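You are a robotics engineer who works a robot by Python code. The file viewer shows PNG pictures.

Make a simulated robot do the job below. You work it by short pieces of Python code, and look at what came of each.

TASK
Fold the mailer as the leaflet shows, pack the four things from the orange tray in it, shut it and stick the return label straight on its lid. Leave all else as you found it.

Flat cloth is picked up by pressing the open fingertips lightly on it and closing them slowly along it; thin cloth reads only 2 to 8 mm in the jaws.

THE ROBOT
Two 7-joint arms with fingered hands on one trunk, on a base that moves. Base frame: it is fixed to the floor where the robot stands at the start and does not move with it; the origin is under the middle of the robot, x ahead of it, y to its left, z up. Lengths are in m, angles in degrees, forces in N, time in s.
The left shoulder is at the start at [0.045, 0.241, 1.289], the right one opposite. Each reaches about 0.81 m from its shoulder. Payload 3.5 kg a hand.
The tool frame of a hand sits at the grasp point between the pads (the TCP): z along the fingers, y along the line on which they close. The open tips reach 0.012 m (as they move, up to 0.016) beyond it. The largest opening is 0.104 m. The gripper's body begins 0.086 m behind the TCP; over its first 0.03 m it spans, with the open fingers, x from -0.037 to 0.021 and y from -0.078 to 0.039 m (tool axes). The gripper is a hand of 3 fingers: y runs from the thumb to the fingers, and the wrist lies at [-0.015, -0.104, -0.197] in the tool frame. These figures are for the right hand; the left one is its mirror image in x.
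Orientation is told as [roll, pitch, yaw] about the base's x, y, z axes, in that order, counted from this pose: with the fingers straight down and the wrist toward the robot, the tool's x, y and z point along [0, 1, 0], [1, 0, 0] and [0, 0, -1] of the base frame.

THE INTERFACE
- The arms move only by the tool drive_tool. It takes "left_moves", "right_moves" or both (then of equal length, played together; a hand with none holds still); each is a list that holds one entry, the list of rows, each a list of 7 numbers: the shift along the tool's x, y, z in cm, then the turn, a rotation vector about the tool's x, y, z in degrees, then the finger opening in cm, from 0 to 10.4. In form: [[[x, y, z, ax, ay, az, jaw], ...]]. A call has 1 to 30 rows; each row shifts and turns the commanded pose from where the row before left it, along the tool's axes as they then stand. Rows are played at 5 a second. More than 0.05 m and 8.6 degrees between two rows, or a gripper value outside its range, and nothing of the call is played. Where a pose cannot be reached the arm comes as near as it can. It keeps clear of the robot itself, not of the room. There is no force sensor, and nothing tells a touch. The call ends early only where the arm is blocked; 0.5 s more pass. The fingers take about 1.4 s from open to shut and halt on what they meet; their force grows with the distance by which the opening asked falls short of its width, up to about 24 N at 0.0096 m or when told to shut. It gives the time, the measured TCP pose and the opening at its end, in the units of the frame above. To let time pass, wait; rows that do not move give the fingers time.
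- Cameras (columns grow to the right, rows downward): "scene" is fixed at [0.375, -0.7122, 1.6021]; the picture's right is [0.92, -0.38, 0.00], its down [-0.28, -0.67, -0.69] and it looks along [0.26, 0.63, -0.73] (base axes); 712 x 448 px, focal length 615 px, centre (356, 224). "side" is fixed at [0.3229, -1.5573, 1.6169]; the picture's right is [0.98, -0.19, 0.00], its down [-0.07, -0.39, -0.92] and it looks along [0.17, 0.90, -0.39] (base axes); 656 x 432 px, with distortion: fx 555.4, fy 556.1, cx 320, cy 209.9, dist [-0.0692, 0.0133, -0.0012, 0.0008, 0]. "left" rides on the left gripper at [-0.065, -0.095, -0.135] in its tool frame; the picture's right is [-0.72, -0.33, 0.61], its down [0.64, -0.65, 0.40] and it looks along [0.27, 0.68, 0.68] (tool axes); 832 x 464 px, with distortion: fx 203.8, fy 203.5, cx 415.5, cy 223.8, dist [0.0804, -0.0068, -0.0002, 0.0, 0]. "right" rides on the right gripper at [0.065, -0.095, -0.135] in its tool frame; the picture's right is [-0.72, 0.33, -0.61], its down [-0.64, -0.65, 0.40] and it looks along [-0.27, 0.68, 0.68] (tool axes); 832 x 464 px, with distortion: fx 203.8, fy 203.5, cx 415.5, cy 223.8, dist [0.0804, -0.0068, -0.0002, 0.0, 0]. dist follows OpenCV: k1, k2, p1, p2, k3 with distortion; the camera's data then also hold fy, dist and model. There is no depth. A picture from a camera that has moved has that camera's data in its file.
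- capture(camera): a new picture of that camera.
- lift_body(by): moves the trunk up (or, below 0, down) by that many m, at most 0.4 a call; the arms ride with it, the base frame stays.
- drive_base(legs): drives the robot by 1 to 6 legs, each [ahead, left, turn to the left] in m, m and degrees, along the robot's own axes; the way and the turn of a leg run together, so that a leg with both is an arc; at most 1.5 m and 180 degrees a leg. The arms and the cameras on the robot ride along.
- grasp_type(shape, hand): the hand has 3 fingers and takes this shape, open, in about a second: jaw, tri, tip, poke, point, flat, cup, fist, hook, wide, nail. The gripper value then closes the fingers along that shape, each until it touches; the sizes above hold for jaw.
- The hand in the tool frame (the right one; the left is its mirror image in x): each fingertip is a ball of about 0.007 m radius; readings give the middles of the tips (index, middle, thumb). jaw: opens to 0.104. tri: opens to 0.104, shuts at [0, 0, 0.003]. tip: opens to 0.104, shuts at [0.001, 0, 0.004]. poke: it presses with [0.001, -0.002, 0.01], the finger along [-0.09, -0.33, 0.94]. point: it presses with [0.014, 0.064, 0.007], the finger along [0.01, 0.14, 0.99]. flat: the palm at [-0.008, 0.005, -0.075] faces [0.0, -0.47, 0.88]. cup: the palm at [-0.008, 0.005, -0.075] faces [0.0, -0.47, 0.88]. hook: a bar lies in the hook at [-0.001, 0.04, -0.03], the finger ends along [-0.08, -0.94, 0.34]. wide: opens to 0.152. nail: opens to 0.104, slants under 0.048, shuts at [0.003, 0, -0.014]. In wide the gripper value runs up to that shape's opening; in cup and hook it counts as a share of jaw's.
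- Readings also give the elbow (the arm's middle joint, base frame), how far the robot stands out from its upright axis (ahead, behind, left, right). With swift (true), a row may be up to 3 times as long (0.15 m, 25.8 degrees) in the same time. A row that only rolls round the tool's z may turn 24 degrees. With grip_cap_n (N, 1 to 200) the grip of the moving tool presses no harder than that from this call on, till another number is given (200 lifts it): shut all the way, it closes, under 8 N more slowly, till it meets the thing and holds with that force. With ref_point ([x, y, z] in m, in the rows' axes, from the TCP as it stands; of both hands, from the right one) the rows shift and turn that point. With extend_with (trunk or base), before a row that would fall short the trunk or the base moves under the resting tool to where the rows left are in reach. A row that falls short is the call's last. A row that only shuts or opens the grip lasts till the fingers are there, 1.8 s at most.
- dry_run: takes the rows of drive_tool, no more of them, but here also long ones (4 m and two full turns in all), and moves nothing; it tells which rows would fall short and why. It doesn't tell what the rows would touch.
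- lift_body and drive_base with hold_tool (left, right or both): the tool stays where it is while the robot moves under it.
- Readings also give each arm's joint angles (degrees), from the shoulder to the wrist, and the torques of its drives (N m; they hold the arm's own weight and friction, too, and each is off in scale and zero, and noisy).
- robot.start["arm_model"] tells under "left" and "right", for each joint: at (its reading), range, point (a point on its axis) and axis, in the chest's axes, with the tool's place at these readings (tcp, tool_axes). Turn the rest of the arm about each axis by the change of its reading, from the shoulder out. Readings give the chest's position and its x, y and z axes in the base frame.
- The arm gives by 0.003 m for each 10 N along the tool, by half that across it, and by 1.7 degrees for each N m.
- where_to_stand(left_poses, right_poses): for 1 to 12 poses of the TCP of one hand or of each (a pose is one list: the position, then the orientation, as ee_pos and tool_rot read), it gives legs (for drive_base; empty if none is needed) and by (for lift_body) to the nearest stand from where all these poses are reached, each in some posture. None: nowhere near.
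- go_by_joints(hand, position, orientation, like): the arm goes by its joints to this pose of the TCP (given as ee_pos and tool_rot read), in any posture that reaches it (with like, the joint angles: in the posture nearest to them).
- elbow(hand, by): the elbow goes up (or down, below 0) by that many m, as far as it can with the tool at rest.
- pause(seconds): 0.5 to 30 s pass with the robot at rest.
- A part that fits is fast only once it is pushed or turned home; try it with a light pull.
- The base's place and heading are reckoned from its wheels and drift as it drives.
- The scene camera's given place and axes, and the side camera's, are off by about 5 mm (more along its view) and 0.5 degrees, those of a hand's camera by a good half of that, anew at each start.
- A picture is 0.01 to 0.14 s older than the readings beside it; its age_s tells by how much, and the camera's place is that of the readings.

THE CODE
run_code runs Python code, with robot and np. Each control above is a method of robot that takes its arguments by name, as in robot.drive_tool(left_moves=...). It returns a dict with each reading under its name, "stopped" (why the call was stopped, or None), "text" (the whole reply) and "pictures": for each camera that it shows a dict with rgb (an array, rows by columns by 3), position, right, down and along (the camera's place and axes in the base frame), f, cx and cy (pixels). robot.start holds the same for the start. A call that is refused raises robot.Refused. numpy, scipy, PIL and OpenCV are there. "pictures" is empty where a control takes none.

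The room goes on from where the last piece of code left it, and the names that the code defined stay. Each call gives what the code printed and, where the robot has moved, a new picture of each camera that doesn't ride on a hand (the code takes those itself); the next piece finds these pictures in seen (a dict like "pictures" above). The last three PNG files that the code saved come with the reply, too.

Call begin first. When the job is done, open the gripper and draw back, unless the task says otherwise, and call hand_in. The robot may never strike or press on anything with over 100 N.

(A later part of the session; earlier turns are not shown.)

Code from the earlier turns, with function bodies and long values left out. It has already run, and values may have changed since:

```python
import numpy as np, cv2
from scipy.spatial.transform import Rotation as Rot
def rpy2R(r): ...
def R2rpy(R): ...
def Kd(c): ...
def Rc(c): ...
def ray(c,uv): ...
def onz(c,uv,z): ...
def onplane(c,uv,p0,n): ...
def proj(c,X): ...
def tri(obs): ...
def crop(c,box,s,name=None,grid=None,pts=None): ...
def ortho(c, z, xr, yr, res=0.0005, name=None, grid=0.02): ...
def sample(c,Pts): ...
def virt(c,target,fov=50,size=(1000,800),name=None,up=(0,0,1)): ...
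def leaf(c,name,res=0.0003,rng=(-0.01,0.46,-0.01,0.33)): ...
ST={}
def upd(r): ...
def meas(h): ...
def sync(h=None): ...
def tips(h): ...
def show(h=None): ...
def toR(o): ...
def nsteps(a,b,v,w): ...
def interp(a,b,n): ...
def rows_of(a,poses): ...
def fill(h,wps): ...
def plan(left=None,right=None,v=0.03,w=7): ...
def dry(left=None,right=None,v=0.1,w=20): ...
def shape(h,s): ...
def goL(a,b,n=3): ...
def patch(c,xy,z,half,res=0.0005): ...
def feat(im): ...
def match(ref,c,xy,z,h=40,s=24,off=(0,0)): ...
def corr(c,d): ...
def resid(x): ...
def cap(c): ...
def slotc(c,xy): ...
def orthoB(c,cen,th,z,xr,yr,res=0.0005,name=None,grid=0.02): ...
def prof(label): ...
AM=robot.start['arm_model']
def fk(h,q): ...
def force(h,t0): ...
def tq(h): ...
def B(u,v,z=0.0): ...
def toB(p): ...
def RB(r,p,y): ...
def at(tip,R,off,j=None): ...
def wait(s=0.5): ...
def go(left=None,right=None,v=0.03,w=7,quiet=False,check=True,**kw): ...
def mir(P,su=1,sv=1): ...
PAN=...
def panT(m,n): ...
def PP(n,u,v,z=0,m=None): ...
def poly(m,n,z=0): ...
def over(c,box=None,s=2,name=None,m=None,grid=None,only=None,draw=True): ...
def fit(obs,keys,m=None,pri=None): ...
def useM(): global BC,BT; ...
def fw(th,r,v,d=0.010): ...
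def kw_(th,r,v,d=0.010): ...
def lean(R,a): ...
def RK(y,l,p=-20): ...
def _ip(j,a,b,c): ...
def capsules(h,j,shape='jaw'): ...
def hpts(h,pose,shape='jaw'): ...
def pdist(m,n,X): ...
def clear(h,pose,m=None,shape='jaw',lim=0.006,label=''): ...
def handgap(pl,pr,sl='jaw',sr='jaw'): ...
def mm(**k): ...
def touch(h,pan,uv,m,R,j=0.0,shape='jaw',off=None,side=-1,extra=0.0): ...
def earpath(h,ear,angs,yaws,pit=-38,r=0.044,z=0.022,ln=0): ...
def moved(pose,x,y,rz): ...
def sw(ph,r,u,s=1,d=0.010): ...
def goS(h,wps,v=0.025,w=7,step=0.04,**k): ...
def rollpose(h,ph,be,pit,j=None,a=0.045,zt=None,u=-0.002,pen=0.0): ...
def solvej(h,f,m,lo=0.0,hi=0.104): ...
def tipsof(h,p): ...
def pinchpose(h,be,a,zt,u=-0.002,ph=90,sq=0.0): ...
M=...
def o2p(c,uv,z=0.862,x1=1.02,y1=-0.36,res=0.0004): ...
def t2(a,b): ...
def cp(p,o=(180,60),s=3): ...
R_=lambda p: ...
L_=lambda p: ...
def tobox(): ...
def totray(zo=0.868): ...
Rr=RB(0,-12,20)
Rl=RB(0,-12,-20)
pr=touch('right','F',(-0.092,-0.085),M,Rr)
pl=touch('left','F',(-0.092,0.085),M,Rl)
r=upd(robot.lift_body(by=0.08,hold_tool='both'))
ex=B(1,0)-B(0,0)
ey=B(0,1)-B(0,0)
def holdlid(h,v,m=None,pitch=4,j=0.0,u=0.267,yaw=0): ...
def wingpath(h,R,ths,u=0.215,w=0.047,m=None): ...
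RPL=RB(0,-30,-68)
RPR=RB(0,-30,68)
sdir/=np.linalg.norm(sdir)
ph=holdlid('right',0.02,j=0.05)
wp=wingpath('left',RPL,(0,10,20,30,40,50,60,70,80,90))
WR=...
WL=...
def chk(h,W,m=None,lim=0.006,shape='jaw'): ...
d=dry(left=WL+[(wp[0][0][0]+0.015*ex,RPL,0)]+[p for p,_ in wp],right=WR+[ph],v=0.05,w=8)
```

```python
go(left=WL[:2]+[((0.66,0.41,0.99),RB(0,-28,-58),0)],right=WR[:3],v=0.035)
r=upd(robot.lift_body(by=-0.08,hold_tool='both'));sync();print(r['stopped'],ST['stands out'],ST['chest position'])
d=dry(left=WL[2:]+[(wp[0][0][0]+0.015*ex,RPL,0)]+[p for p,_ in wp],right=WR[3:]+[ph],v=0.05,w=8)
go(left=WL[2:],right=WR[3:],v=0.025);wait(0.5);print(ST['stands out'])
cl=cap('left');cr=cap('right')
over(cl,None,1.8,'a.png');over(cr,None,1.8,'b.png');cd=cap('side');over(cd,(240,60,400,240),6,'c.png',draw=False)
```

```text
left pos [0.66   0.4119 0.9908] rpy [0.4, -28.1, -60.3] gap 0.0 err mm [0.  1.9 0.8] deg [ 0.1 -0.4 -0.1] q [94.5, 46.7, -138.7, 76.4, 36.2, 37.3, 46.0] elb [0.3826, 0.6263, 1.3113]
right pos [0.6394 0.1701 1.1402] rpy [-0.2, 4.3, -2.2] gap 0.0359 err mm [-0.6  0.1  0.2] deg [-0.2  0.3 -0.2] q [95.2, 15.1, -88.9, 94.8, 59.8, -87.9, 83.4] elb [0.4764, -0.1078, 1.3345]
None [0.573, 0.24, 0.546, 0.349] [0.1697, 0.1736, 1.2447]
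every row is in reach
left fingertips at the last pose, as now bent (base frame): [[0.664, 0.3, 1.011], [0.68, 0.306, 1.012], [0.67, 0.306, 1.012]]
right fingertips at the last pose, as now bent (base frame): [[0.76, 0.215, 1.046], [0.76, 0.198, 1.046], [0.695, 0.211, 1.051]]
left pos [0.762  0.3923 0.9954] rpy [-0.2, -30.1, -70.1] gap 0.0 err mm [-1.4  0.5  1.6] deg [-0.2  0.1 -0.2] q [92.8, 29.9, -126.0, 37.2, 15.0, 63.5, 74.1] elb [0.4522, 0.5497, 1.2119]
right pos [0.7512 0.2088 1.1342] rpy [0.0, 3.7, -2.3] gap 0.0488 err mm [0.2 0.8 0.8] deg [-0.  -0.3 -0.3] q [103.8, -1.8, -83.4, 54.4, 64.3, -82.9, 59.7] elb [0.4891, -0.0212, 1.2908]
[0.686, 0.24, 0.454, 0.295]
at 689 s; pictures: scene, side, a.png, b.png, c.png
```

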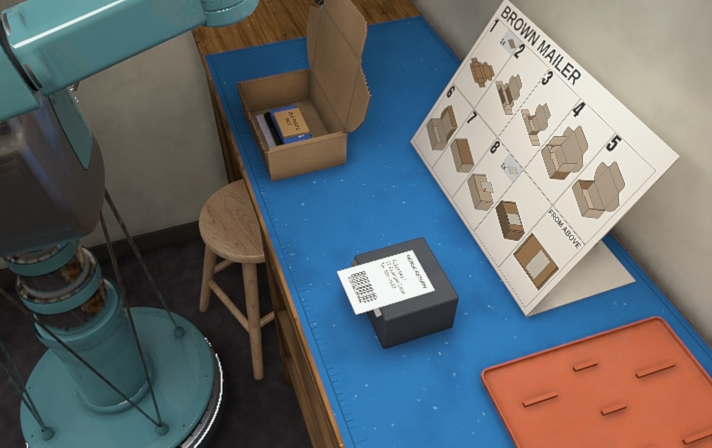

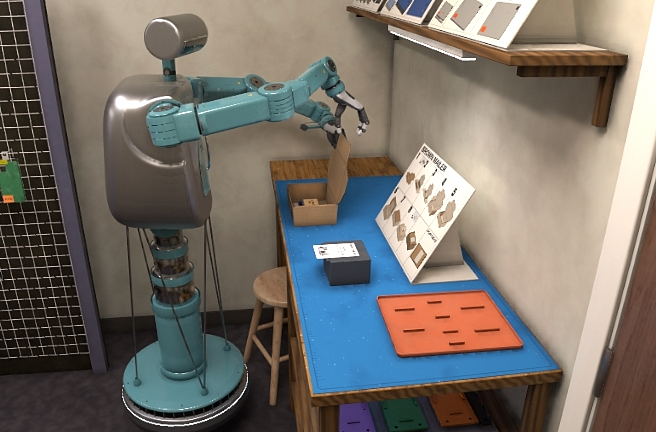

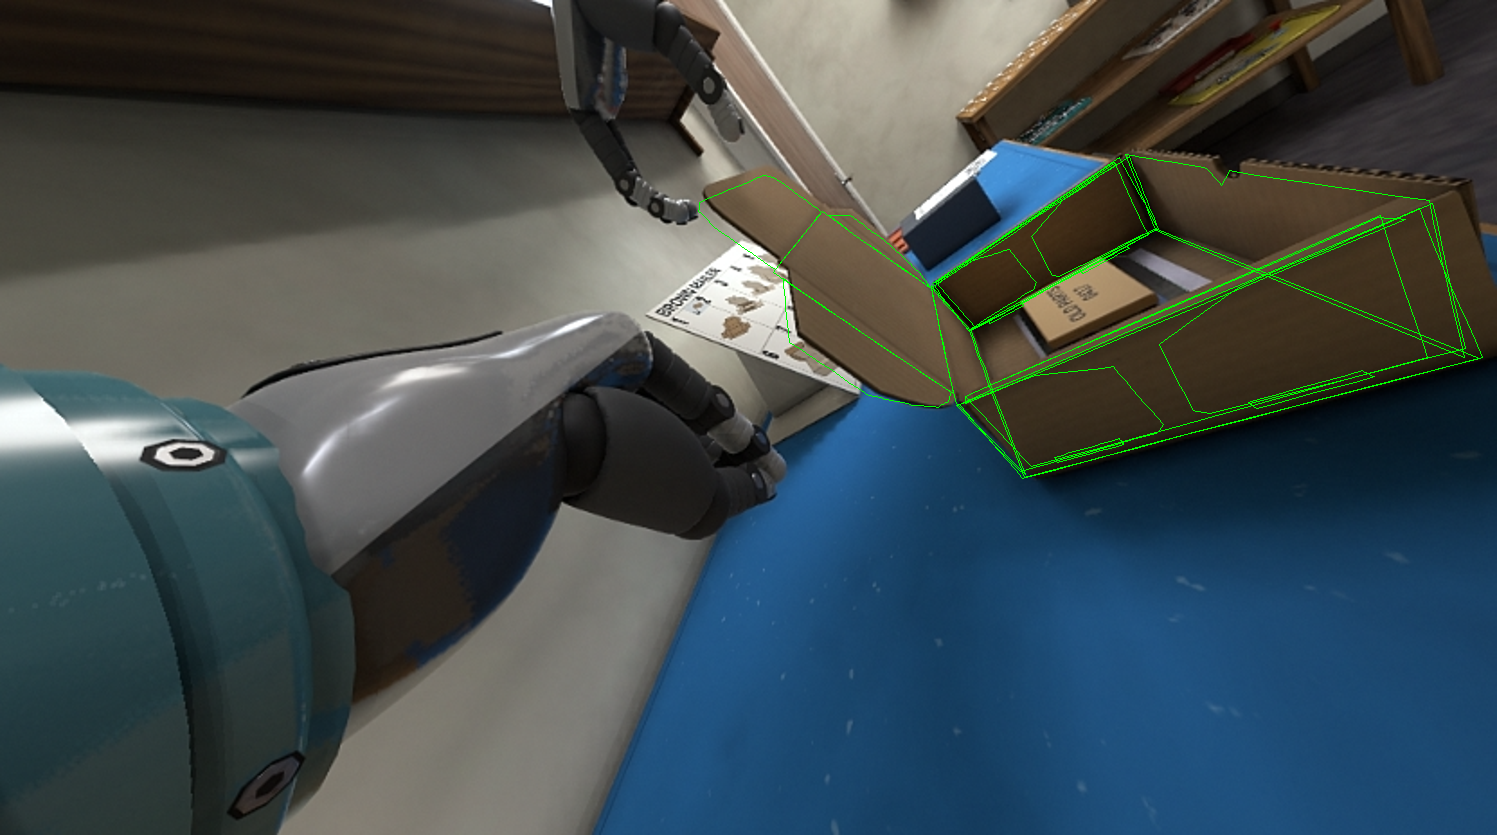

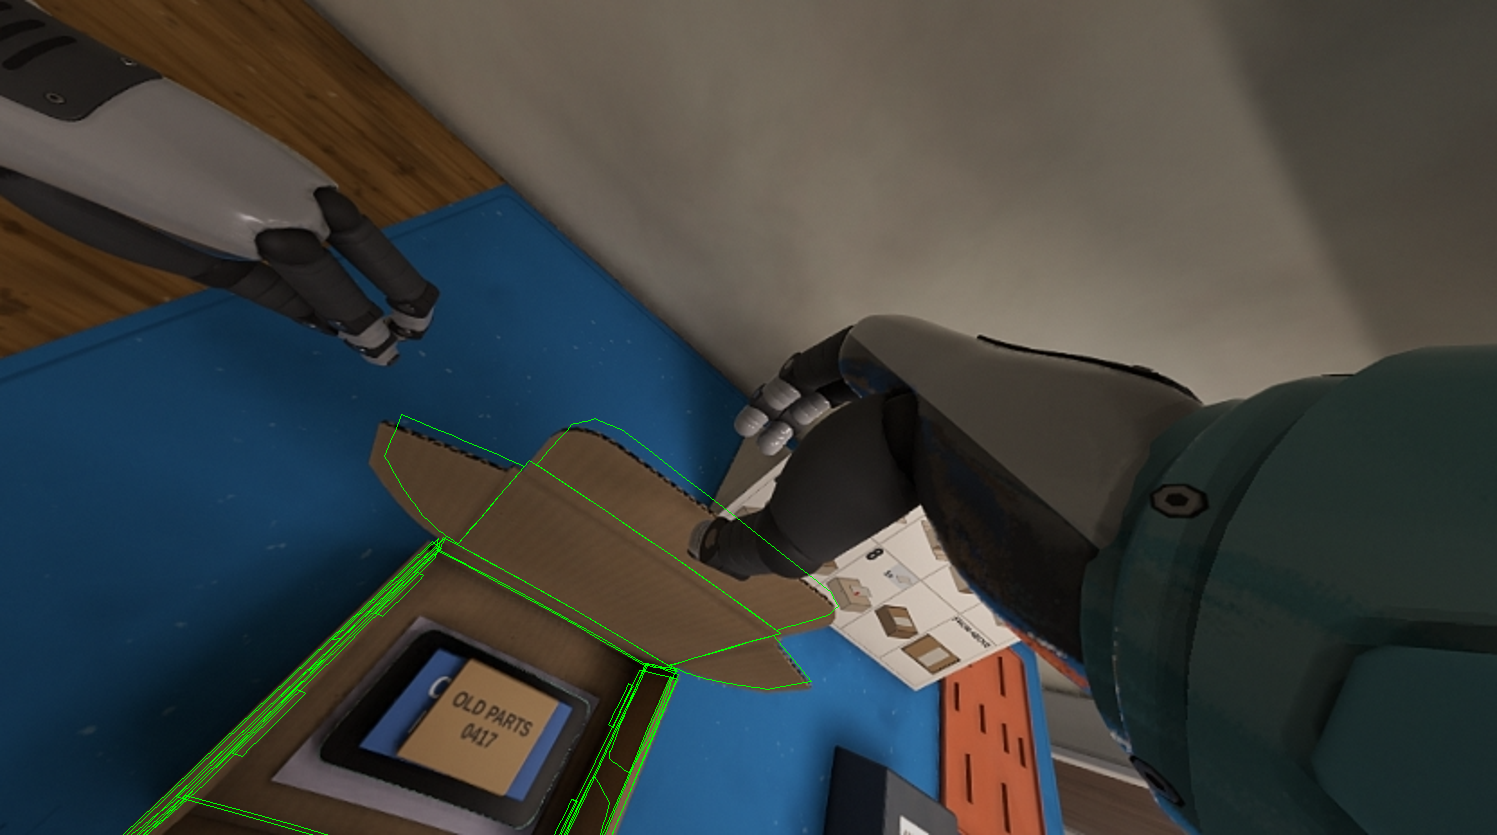

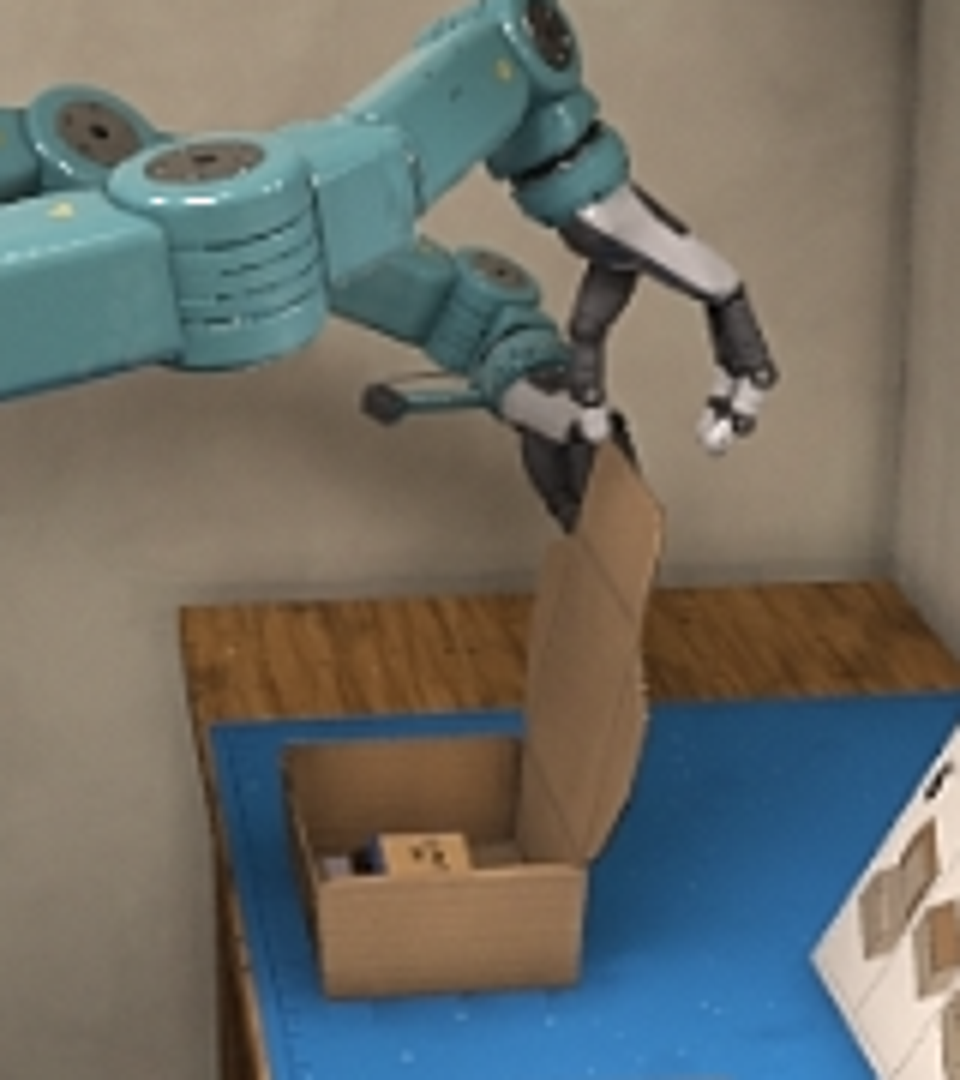

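```python
M.update(lid=-9.8,F=85)
sdir=PP('lid',0.3,0)-PP('lid',0.2,0);sdir/=np.linalg.norm(sdir)
ph=holdlid('right',0.02,j=0.05)
wp=wingpath('left',RPL,(0,10,20,30,40,50,60,70,80,90))
go(right=[(ph[0]+sdir*0.06,ph[1],0.05),(ph[0]+0.002*sdir,ph[1],0.04)],v=0.015)
go(right=[(None,None,0.0)],grip_cap_n=18);wait(0.5);t0=tq('right');show('right')
go(right=[(ph[0]-0.001*sdir,None,0.0)]);wait(0.5);print(force('right',t0))
go(left=[(wp[0][0][0]+0.018*ex,RPL,0)],v=0.02)
go(left=[p for p,_ in wp[:6]],v=0.008);wait(0.5);print(force('right',t0))
cl=cap('left');cr=cap('right')
over(cl,None,1.8,'a.png',m=wp[5][1]);over(cr,None,1.8,'b.png',m=wp[5][1]);cs=cap('scene');over(cs,(200,0,420,200),5,'c.png',draw=False)
```

```text
right pos [0.7234 0.2088 1.0556] rpy [0.0, 3.7, -2.3] gap 0.0396 err mm [-1.2 -0.1  1.1] deg [-0.  -0.3 -0.3] q [96.5, 3.2, -88.0, 68.8, 58.8, -80.6, 71.1] elb [0.4954, -0.0455, 1.249]
right pos [0.7249 0.2088 1.0547] rpy [0.0, 3.8, -2.3] gap 0.0004 err mm [ 0.3 -0.1  0.2] deg [-0.  -0.2 -0.3] q [96.5, 3.2, -88.1, 68.8, 58.8, -80.6, 71.1] elb [0.4955, -0.046, 1.2485]
right pos [0.725  0.2088 1.0548] rpy [0.0, 3.8, -2.3] gap 0.0004 err mm [ 0.4 -0.1  0.3] deg [-0.  -0.2 -0.3] q [96.5, 3.2, -88.1, 68.8, 58.8, -80.6, 71.1] elb [0.4955, -0.046, 1.2485]
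right pos [0.7246 0.2088 1.0544] rpy [0.1, 3.6, -2.1] gap 0.0004 err mm [ 0.6 -0.1  2.8] deg [ 0.1 -0.4 -0.1] q [96.4, 3.3, -88.1, 69.0, 58.6, -80.5, 71.4] elb [0.496, -0.0483, 1.2465]
[ 0.8022 -0.2582  3.8588]
left pos [0.7582 0.3315 0.9955] rpy [0.0, -30.0, -70.0] gap 0.0 err mm [-1.4 -0.4 -0.6] deg [0. 0. 0.] q [95.3, 29.3, -124.6, 49.5, 14.4, 51.4, 74.4] elb [0.4532, 0.5469, 1.2246]
left pos [0.6922 0.3369 1.0069] rpy [-0.1, -30.0, -70.0] gap 0.0 err mm [-1.6  1.1 -0.1] deg [-0.   0.1 -0. ] q [102.5, 43.7, -125.8, 78.2, 11.7, 37.9, 71.9] elb [0.4141, 0.6111, 1.2548]
[ 0.5628 -0.5268  4.088 ]
at 701 s; pictures: scene, side, a.png, b.png, c.png
```

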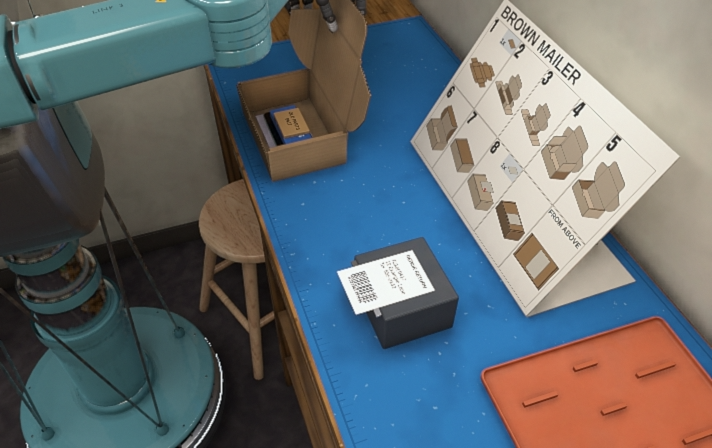

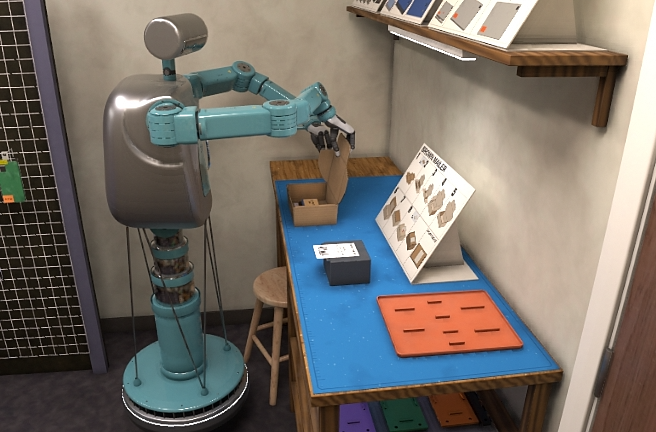

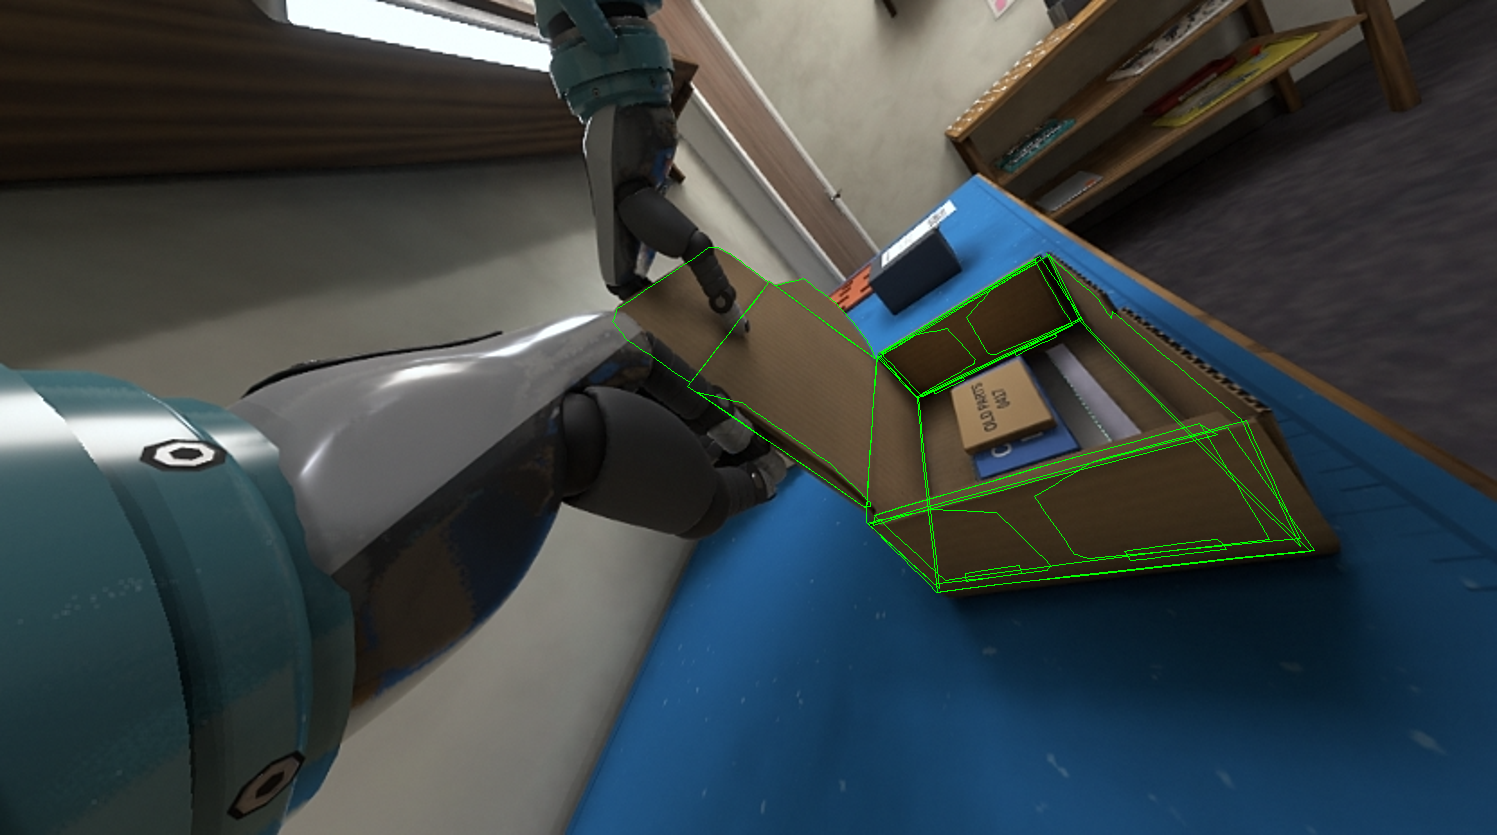

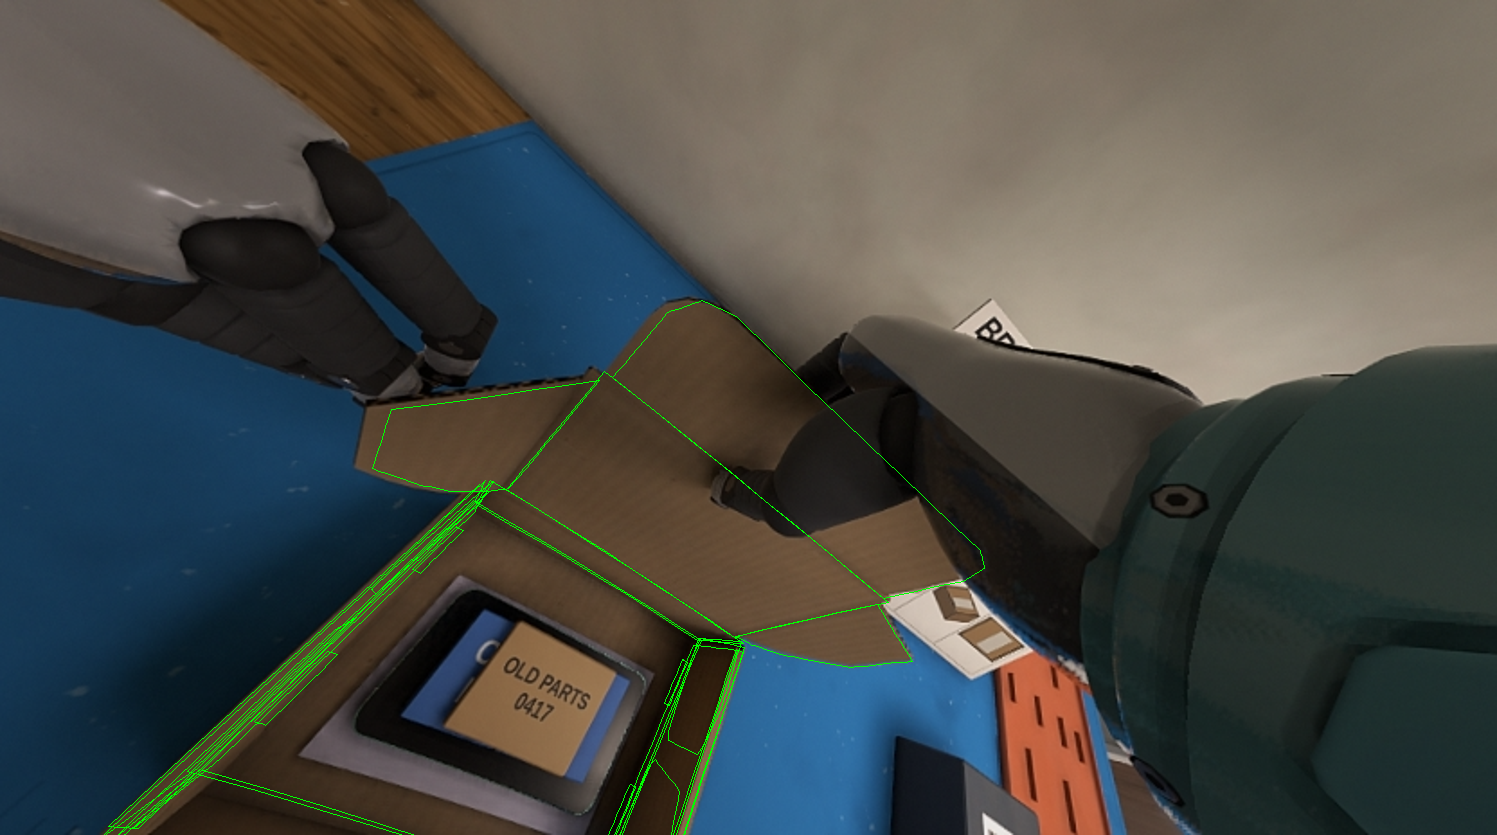

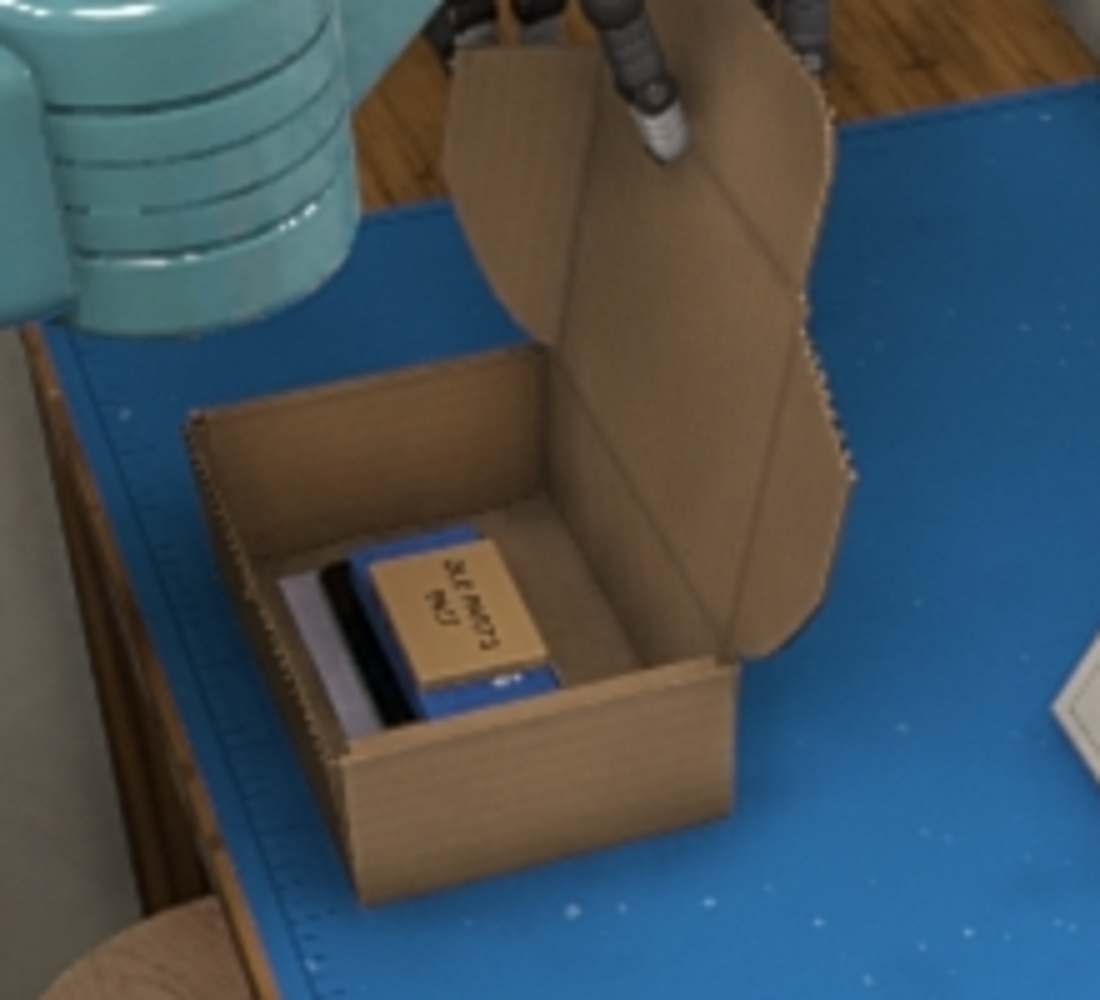

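```python
go(left=[p for p,_ in wp[6:]],v=0.008);wait(0.5);print(force('right',t0))
cr=cap('right');over(cr,(100,100,600,464),2.2,'a.png',m=wp[9][1],only=['lid','wL','wR','T'])
go(left=[p for p,_ in wp[8:4:-1]]+[(wp[5][0][0]+0.03*ey+0.01*ex,RPL,0),(wp[5][0][0]+0.07*ey,RPL,0)],v=0.012);wait(0.5)
cr=cap('right');over(cr,(100,100,600,464),2.2,'b.png',m=mm(wL=55),only=['lid','wL','wR','T'])
cs=cap('scene');over(cs,(200,0,420,200),5,'c.png',draw=False)
```

```text
left pos [0.6666 0.3058 1.0114] rpy [-0.1, -30.1, -69.9] gap 0.0 err mm [-0.2  1.3 -1.4] deg [-0.1  0.   0. ] q [104.4, 45.7, -125.3, 89.4, 11.6, 28.9, 71.8] elb [0.4049, 0.6202, 1.2585]
[ 0.2044 -1.2729  4.3503]
left pos [0.6948 0.4064 1.0061] rpy [0.0, -30.0, -70.1] gap 0.0 err mm [-1.4  0.6 -0.9] deg [-0.   0.  -0.1] q [100.2, 48.8, -123.5, 70.2, 6.3, 49.1, 73.6] elb [0.3951, 0.6327, 1.2443]
at 706 s; pictures: scene, side, a.png, b.png, c.png
```

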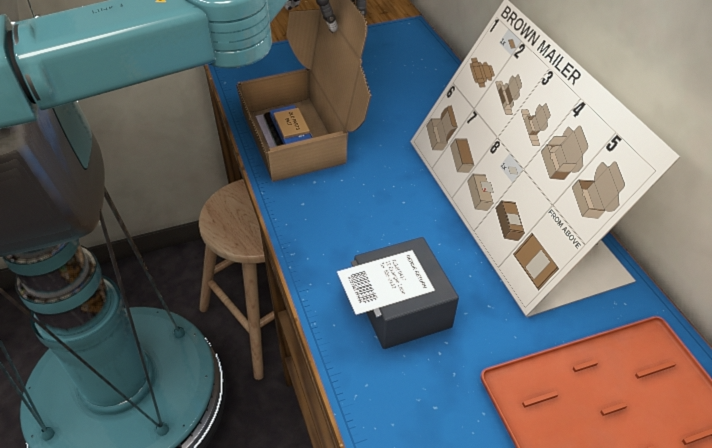

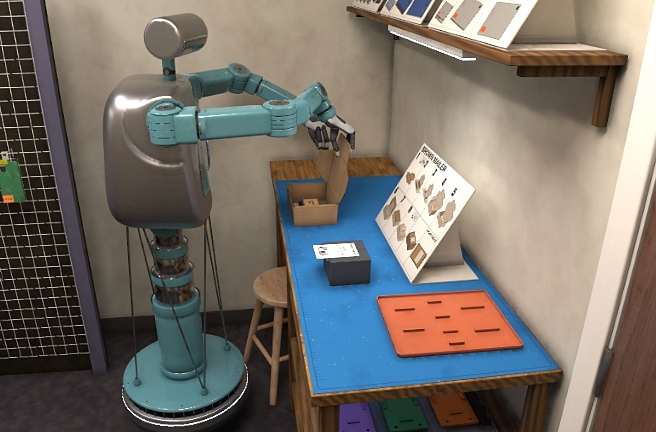

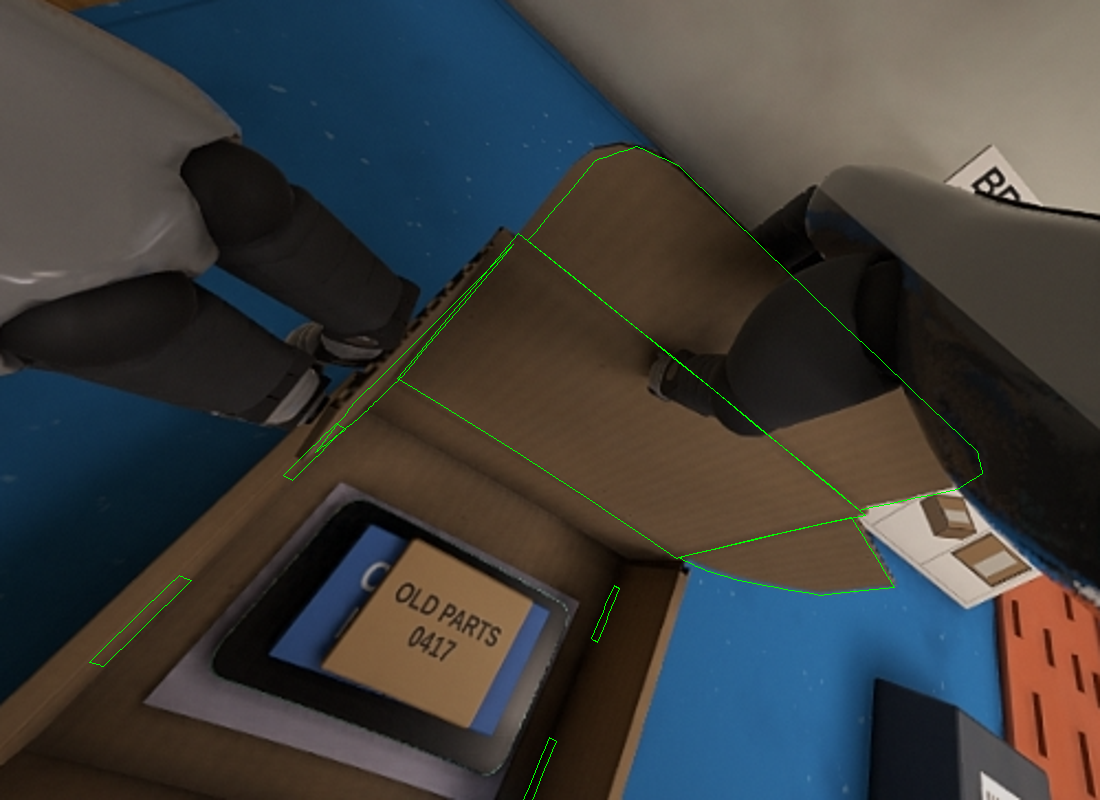

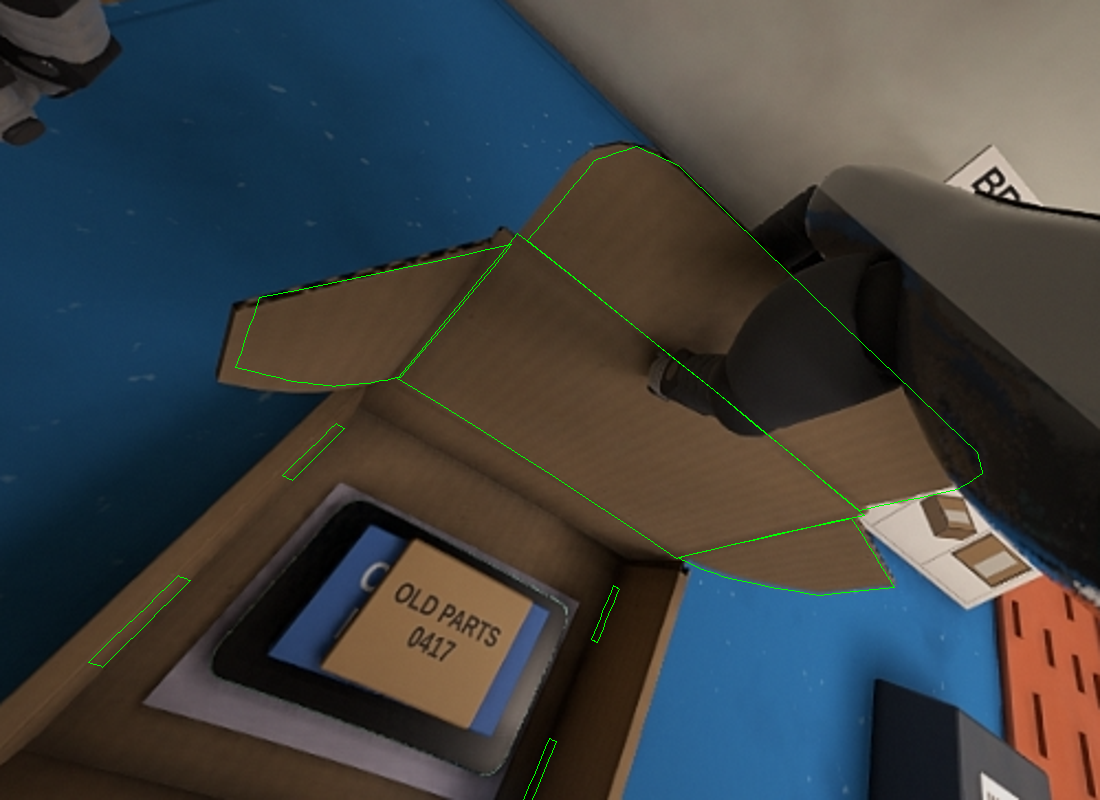

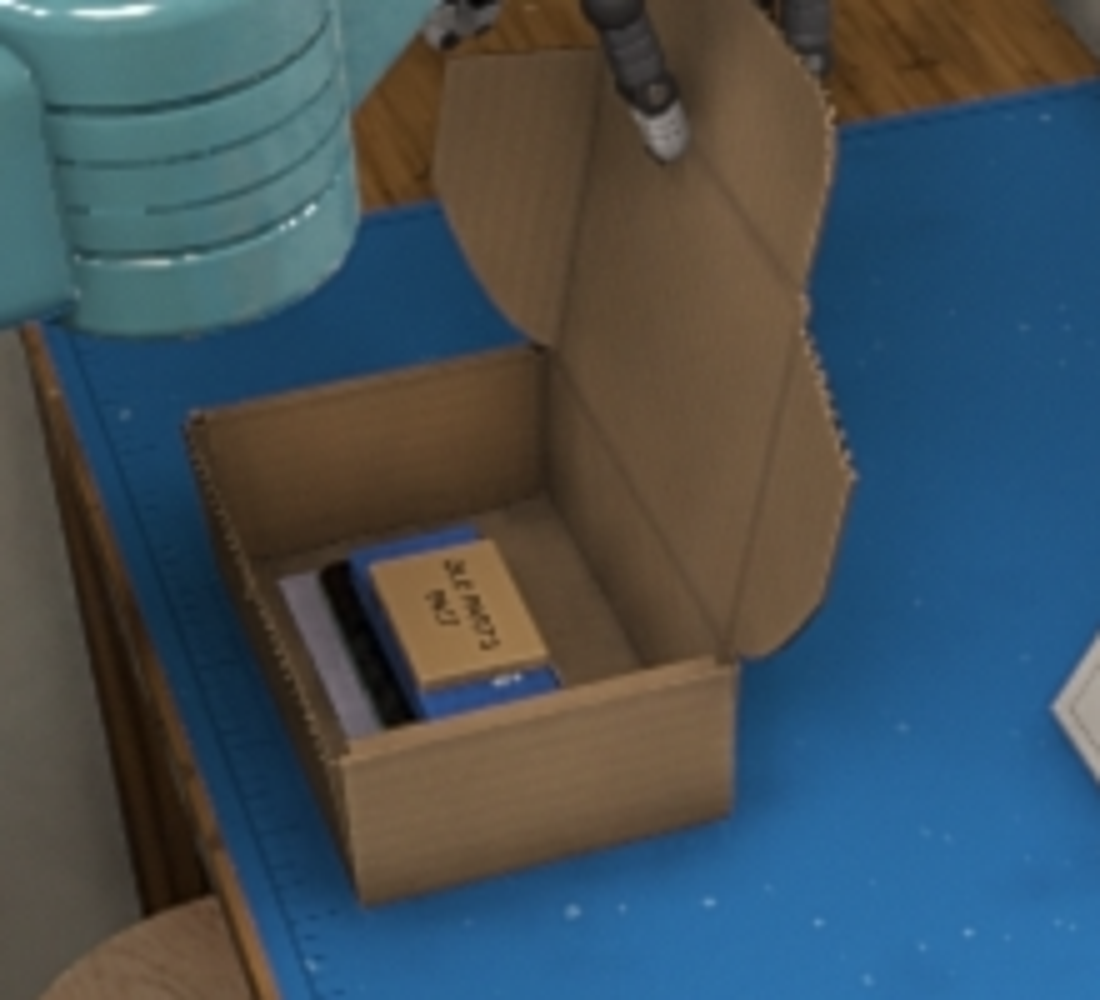

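```python
M['wL']=56
go(right=[(ph[0]+0.002*sdir,None,0.0)],quiet=True)
go(right=[(None,None,0.045)],quiet=True);wait(0.5)
phL=holdlid('left',-0.015,j=0.05)
wq=wingpath('right',RPR,(0,10,20,30,40,50,60,70,80,90))
WR=[(ph[0]+sdir*0.085,ph[1],0.045),(B(0.11,-0.12,0.275),RB(0,-5,20),0.0),(B(0.11,-0.21,0.21),RB(0,-22,55),0.0),(wq[0][0][0]+0.018*ex-0.06*ey,RPR,0)]
chk('right',WR)
go(right=WR,v=0.03)
WL=[(B(0.05,0.21,0.23),RB(0,-20,-45),0.0),(B(0.06,0.12,0.29),RB(0,-5,-15),0.03),(phL[0]+sdir*0.085,phL[1],0.05)]
chk('left',WL)
dry(left=WL+[phL],v=0.04,w=8)
go(left=WL,v=0.03);wait(0.5);print(ST['stands out'])
cl=cap('left');cr=cap('right')
over(cl,None,1.8,'a.png');over(cr,None,1.8,'b.png')
```

```text
right pos [ 0.7471 -0.014   0.9981] rpy [-0.1, -30.3, 66.1] gap 0.0002 err mm [-0.3  2.1  2. ] deg [ 0.2 -0.2  0. ] q [63.9, 42.8, -57.3, 64.6, 127.4, -52.4, -73.0] elb [0.409, -0.2517, 1.1319]
left hand would fall short: row 6, 7, 8, 9, 10, 11, 12, 13, 16 (row 6: joint 3, 7 at its end (1 is at the shoulder); short by 0.012 m and 4.0 degrees; another posture of the arm reaches the last pose; with extend_with the robot looks for a place from which the rows are in reach)
left fingertips at the last pose, as now bent (base frame): [[0.722, 0.166, 1.048], [0.723, 0.183, 1.049], [0.72, 0.175, 1.051]]
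NOT RUN (chunk 0 of 14 rows): left hand would fall short: row 6, 7, 8, 9, 10, 11, 12, 13, 14 (row 6: joint 3, 7 at its end (1 is at the shoulder); short by 0.012 m and 4.0 degrees; another posture of the arm reaches the last pose; with extend_with the robot looks for a place from which the rows are in reach)
left fingertips at the last pose, as now bent (base frame): [[0.741, 0.166, 1.131], [0.742, 0.183, 1.132], [0.739, 0.174, 1.134]]
Traceback (most recent call last):
  File "code112", line 12, in <module>
    go(left=WL,v=0.03);wait(0.5);print(ST['stands out'])
    ~~^^^^^^^^^^^^^^^^
RuntimeError: reach
at 714 s; pictures: scene, side
```

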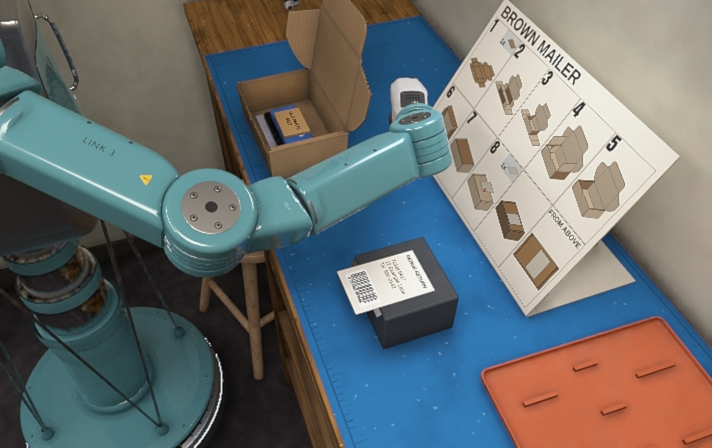

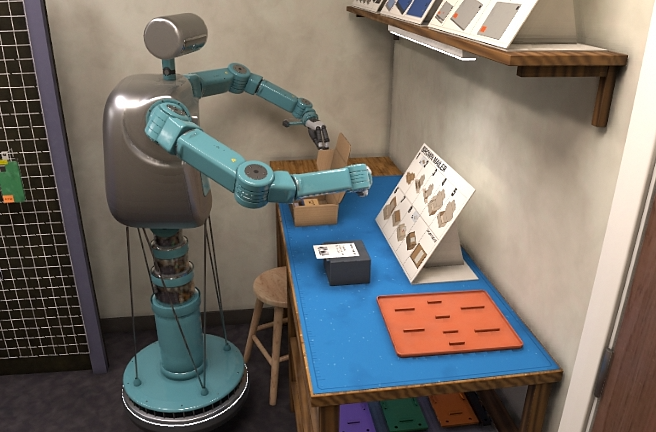

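```python
from scipy.optimize import least_squares
def ik(h,p,R,q0,wq=0.002):
    rg=np.array(AM[h]['range']);q0=np.clip(np.array(q0,float),rg[:,0]+2,rg[:,1]-2)
    def f(q):
        P,Q,_,_=fk(h,q);return np.r_[(P-p)*100,Rot.from_matrix(Q@R.T).as_rotvec(degrees=True)*0.3,(q-q0)*wq]
    s=least_squares(f,q0,bounds=(rg[:,0]+1,rg[:,1]-1));return s.x,np.abs(f(s.x)[:6]).max()
def sweep(h,qa,qb):
    o=[]
    for t in np.linspace(0,1,9):
        P,Q,pts,_=fk(h,np.array(qa)*(1-t)+np.array(qb)*t);cam=P+Q@np.array([0.07*(1 if h=='right' else -1),-0.11,-0.15]);o.append(np.r_[P,cam,pts[3]])
    print(np.round(o,2))
go(left=[((0.64,0.44,1.08),(0,-40,-25),0.0)],v=0.03)
qa=ST['left_joint angles']
for like in ([70,45,-70,90,60,-40,40],[90,45,-110,90,60,-40,60]):
    qb,e=ik('left',np.array([0.62,0.40,1.12]),rpy2R([0,-15,-15]),like);print(np.round(qb),e);sweep('left',qa,qb)
```

```text
left pos [0.6397 0.441  1.0802] rpy [0.2, -39.9, -25.3] gap 0.0 err mm [-0.3  1.   0.2] deg [ 0.2  0.  -0.2] q [66.9, 81.7, -76.4, 126.1, 1.1, -18.4, 80.4] elb [0.2379, 0.711, 1.215]
[ 81.  65. -64. 130.  54. -68.  51.] 0.0006955525705826767
[[0.64 0.44 1.08 0.45 0.45 1.12 0.24 0.71 1.22]
 [0.65 0.44 1.09 0.46 0.44 1.14 0.25 0.71 1.21]
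 [0.66 0.44 1.1  0.47 0.43 1.15 0.26 0.71 1.21]
 [0.66 0.44 1.11 0.47 0.42 1.17 0.27 0.7  1.21]
 [0.66 0.43 1.11 0.48 0.41 1.18 0.28 0.7  1.21]
 [0.66 0.42 1.12 0.48 0.4  1.2  0.3  0.69 1.21]
 [0.65 0.42 1.12 0.48 0.39 1.21 0.31 0.69 1.21]
 [0.64 0.41 1.12 0.47 0.38 1.22 0.32 0.69 1.22]
 [0.62 0.4  1.12 0.46 0.37 1.24 0.33 0.68 1.22]]
[111.  67. -99. 130.  55. -57.  59.] 0.0005489027641414346
[[0.64 0.44 1.08 0.45 0.45 1.12 0.24 0.71 1.22]
 [0.65 0.44 1.09 0.46 0.44 1.14 0.25 0.71 1.22]
 [0.65 0.43 1.1  0.46 0.43 1.16 0.26 0.71 1.22]
 [0.66 0.42 1.11 0.47 0.42 1.17 0.27 0.7  1.23]
 [0.66 0.42 1.11 0.47 0.41 1.18 0.29 0.7  1.23]
 [0.65 0.41 1.11 0.47 0.4  1.2  0.29 0.7  1.24]
 [0.64 0.41 1.12 0.47 0.39 1.21 0.3  0.69 1.25]
 [0.63 0.4  1.12 0.47 0.38 1.22 0.31 0.69 1.26]
 [0.62 0.4  1.12 0.46 0.37 1.24 0.32 0.68 1.28]]
at 716 s; pictures: scene, side
```

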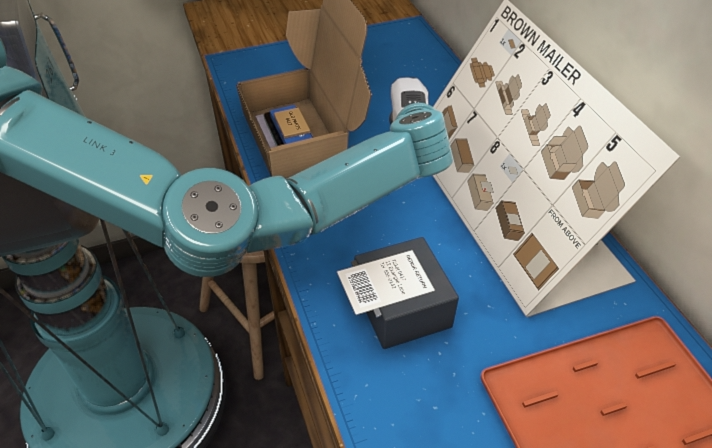

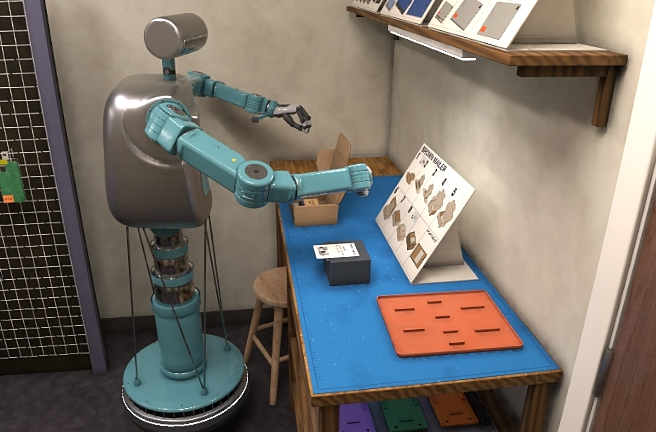

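```python
print(ST['stands out'],ST['robot x, y, heading'])
WL=[((0.66,0.39,1.11),(0,-20,-20),0.0),(B(0.06,0.12,0.29),RB(0,-5,-15),0.03),(phL[0]+sdir*0.085,phL[1],0.05)]
chk('left',WL)
dry(left=WL+[phL],v=0.04,w=8)
for w_ in WL: go(left=[w_],v=0.03);print(ST['stands out'])
wait(0.5)
cl=cap('left');cr=cap('right')
over(cl,None,1.8,'a.png');over(cr,None,1.8,'b.png')
```

```text
[0.638, 0.24, 0.601, 0.5] [0.1335, 0.1684, 1.3]
every row is in reach
left fingertips at the last pose, as now bent (base frame): [[0.723, 0.167, 1.048], [0.723, 0.184, 1.049], [0.72, 0.175, 1.051]]
left pos [0.6615 0.3895 1.1088] rpy [0.2, -19.9, -20.0] gap 0.0 err mm [ 1.5 -0.5 -1.2] deg [0.2 0.  0.1] q [96.7, 64.1, -87.6, 122.3, 51.0, -50.0, 51.6] elb [0.3332, 0.6779, 1.2459]
[0.638, 0.24, 0.564, 0.502]
left pos [0.6858 0.3107 1.1451] rpy [0.3, -4.9, -17.1] gap 0.0283 err mm [ 0.1  0.4 -0.9] deg [ 0.3  0.  -0.1] q [107.9, 39.8, -87.5, 103.2, 70.3, -69.1, 49.7] elb [0.4249, 0.5916, 1.2877]
[0.638, 0.24, 0.475, 0.504]
left pos [0.7415 0.1728 1.1354] rpy [0.2, 3.9, -2.1] gap 0.0475 err mm [-0.3 -0.5 -0. ] deg [ 0.2 -0.1 -0.1] q [108.6, 3.2, -90.4, 62.0, 73.4, -77.8, 57.3] elb [0.4811, 0.4094, 1.3034]
[0.675, 0.24, 0.301, 0.504]
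at 721 s; pictures: scene, side, a.png, b.png
```

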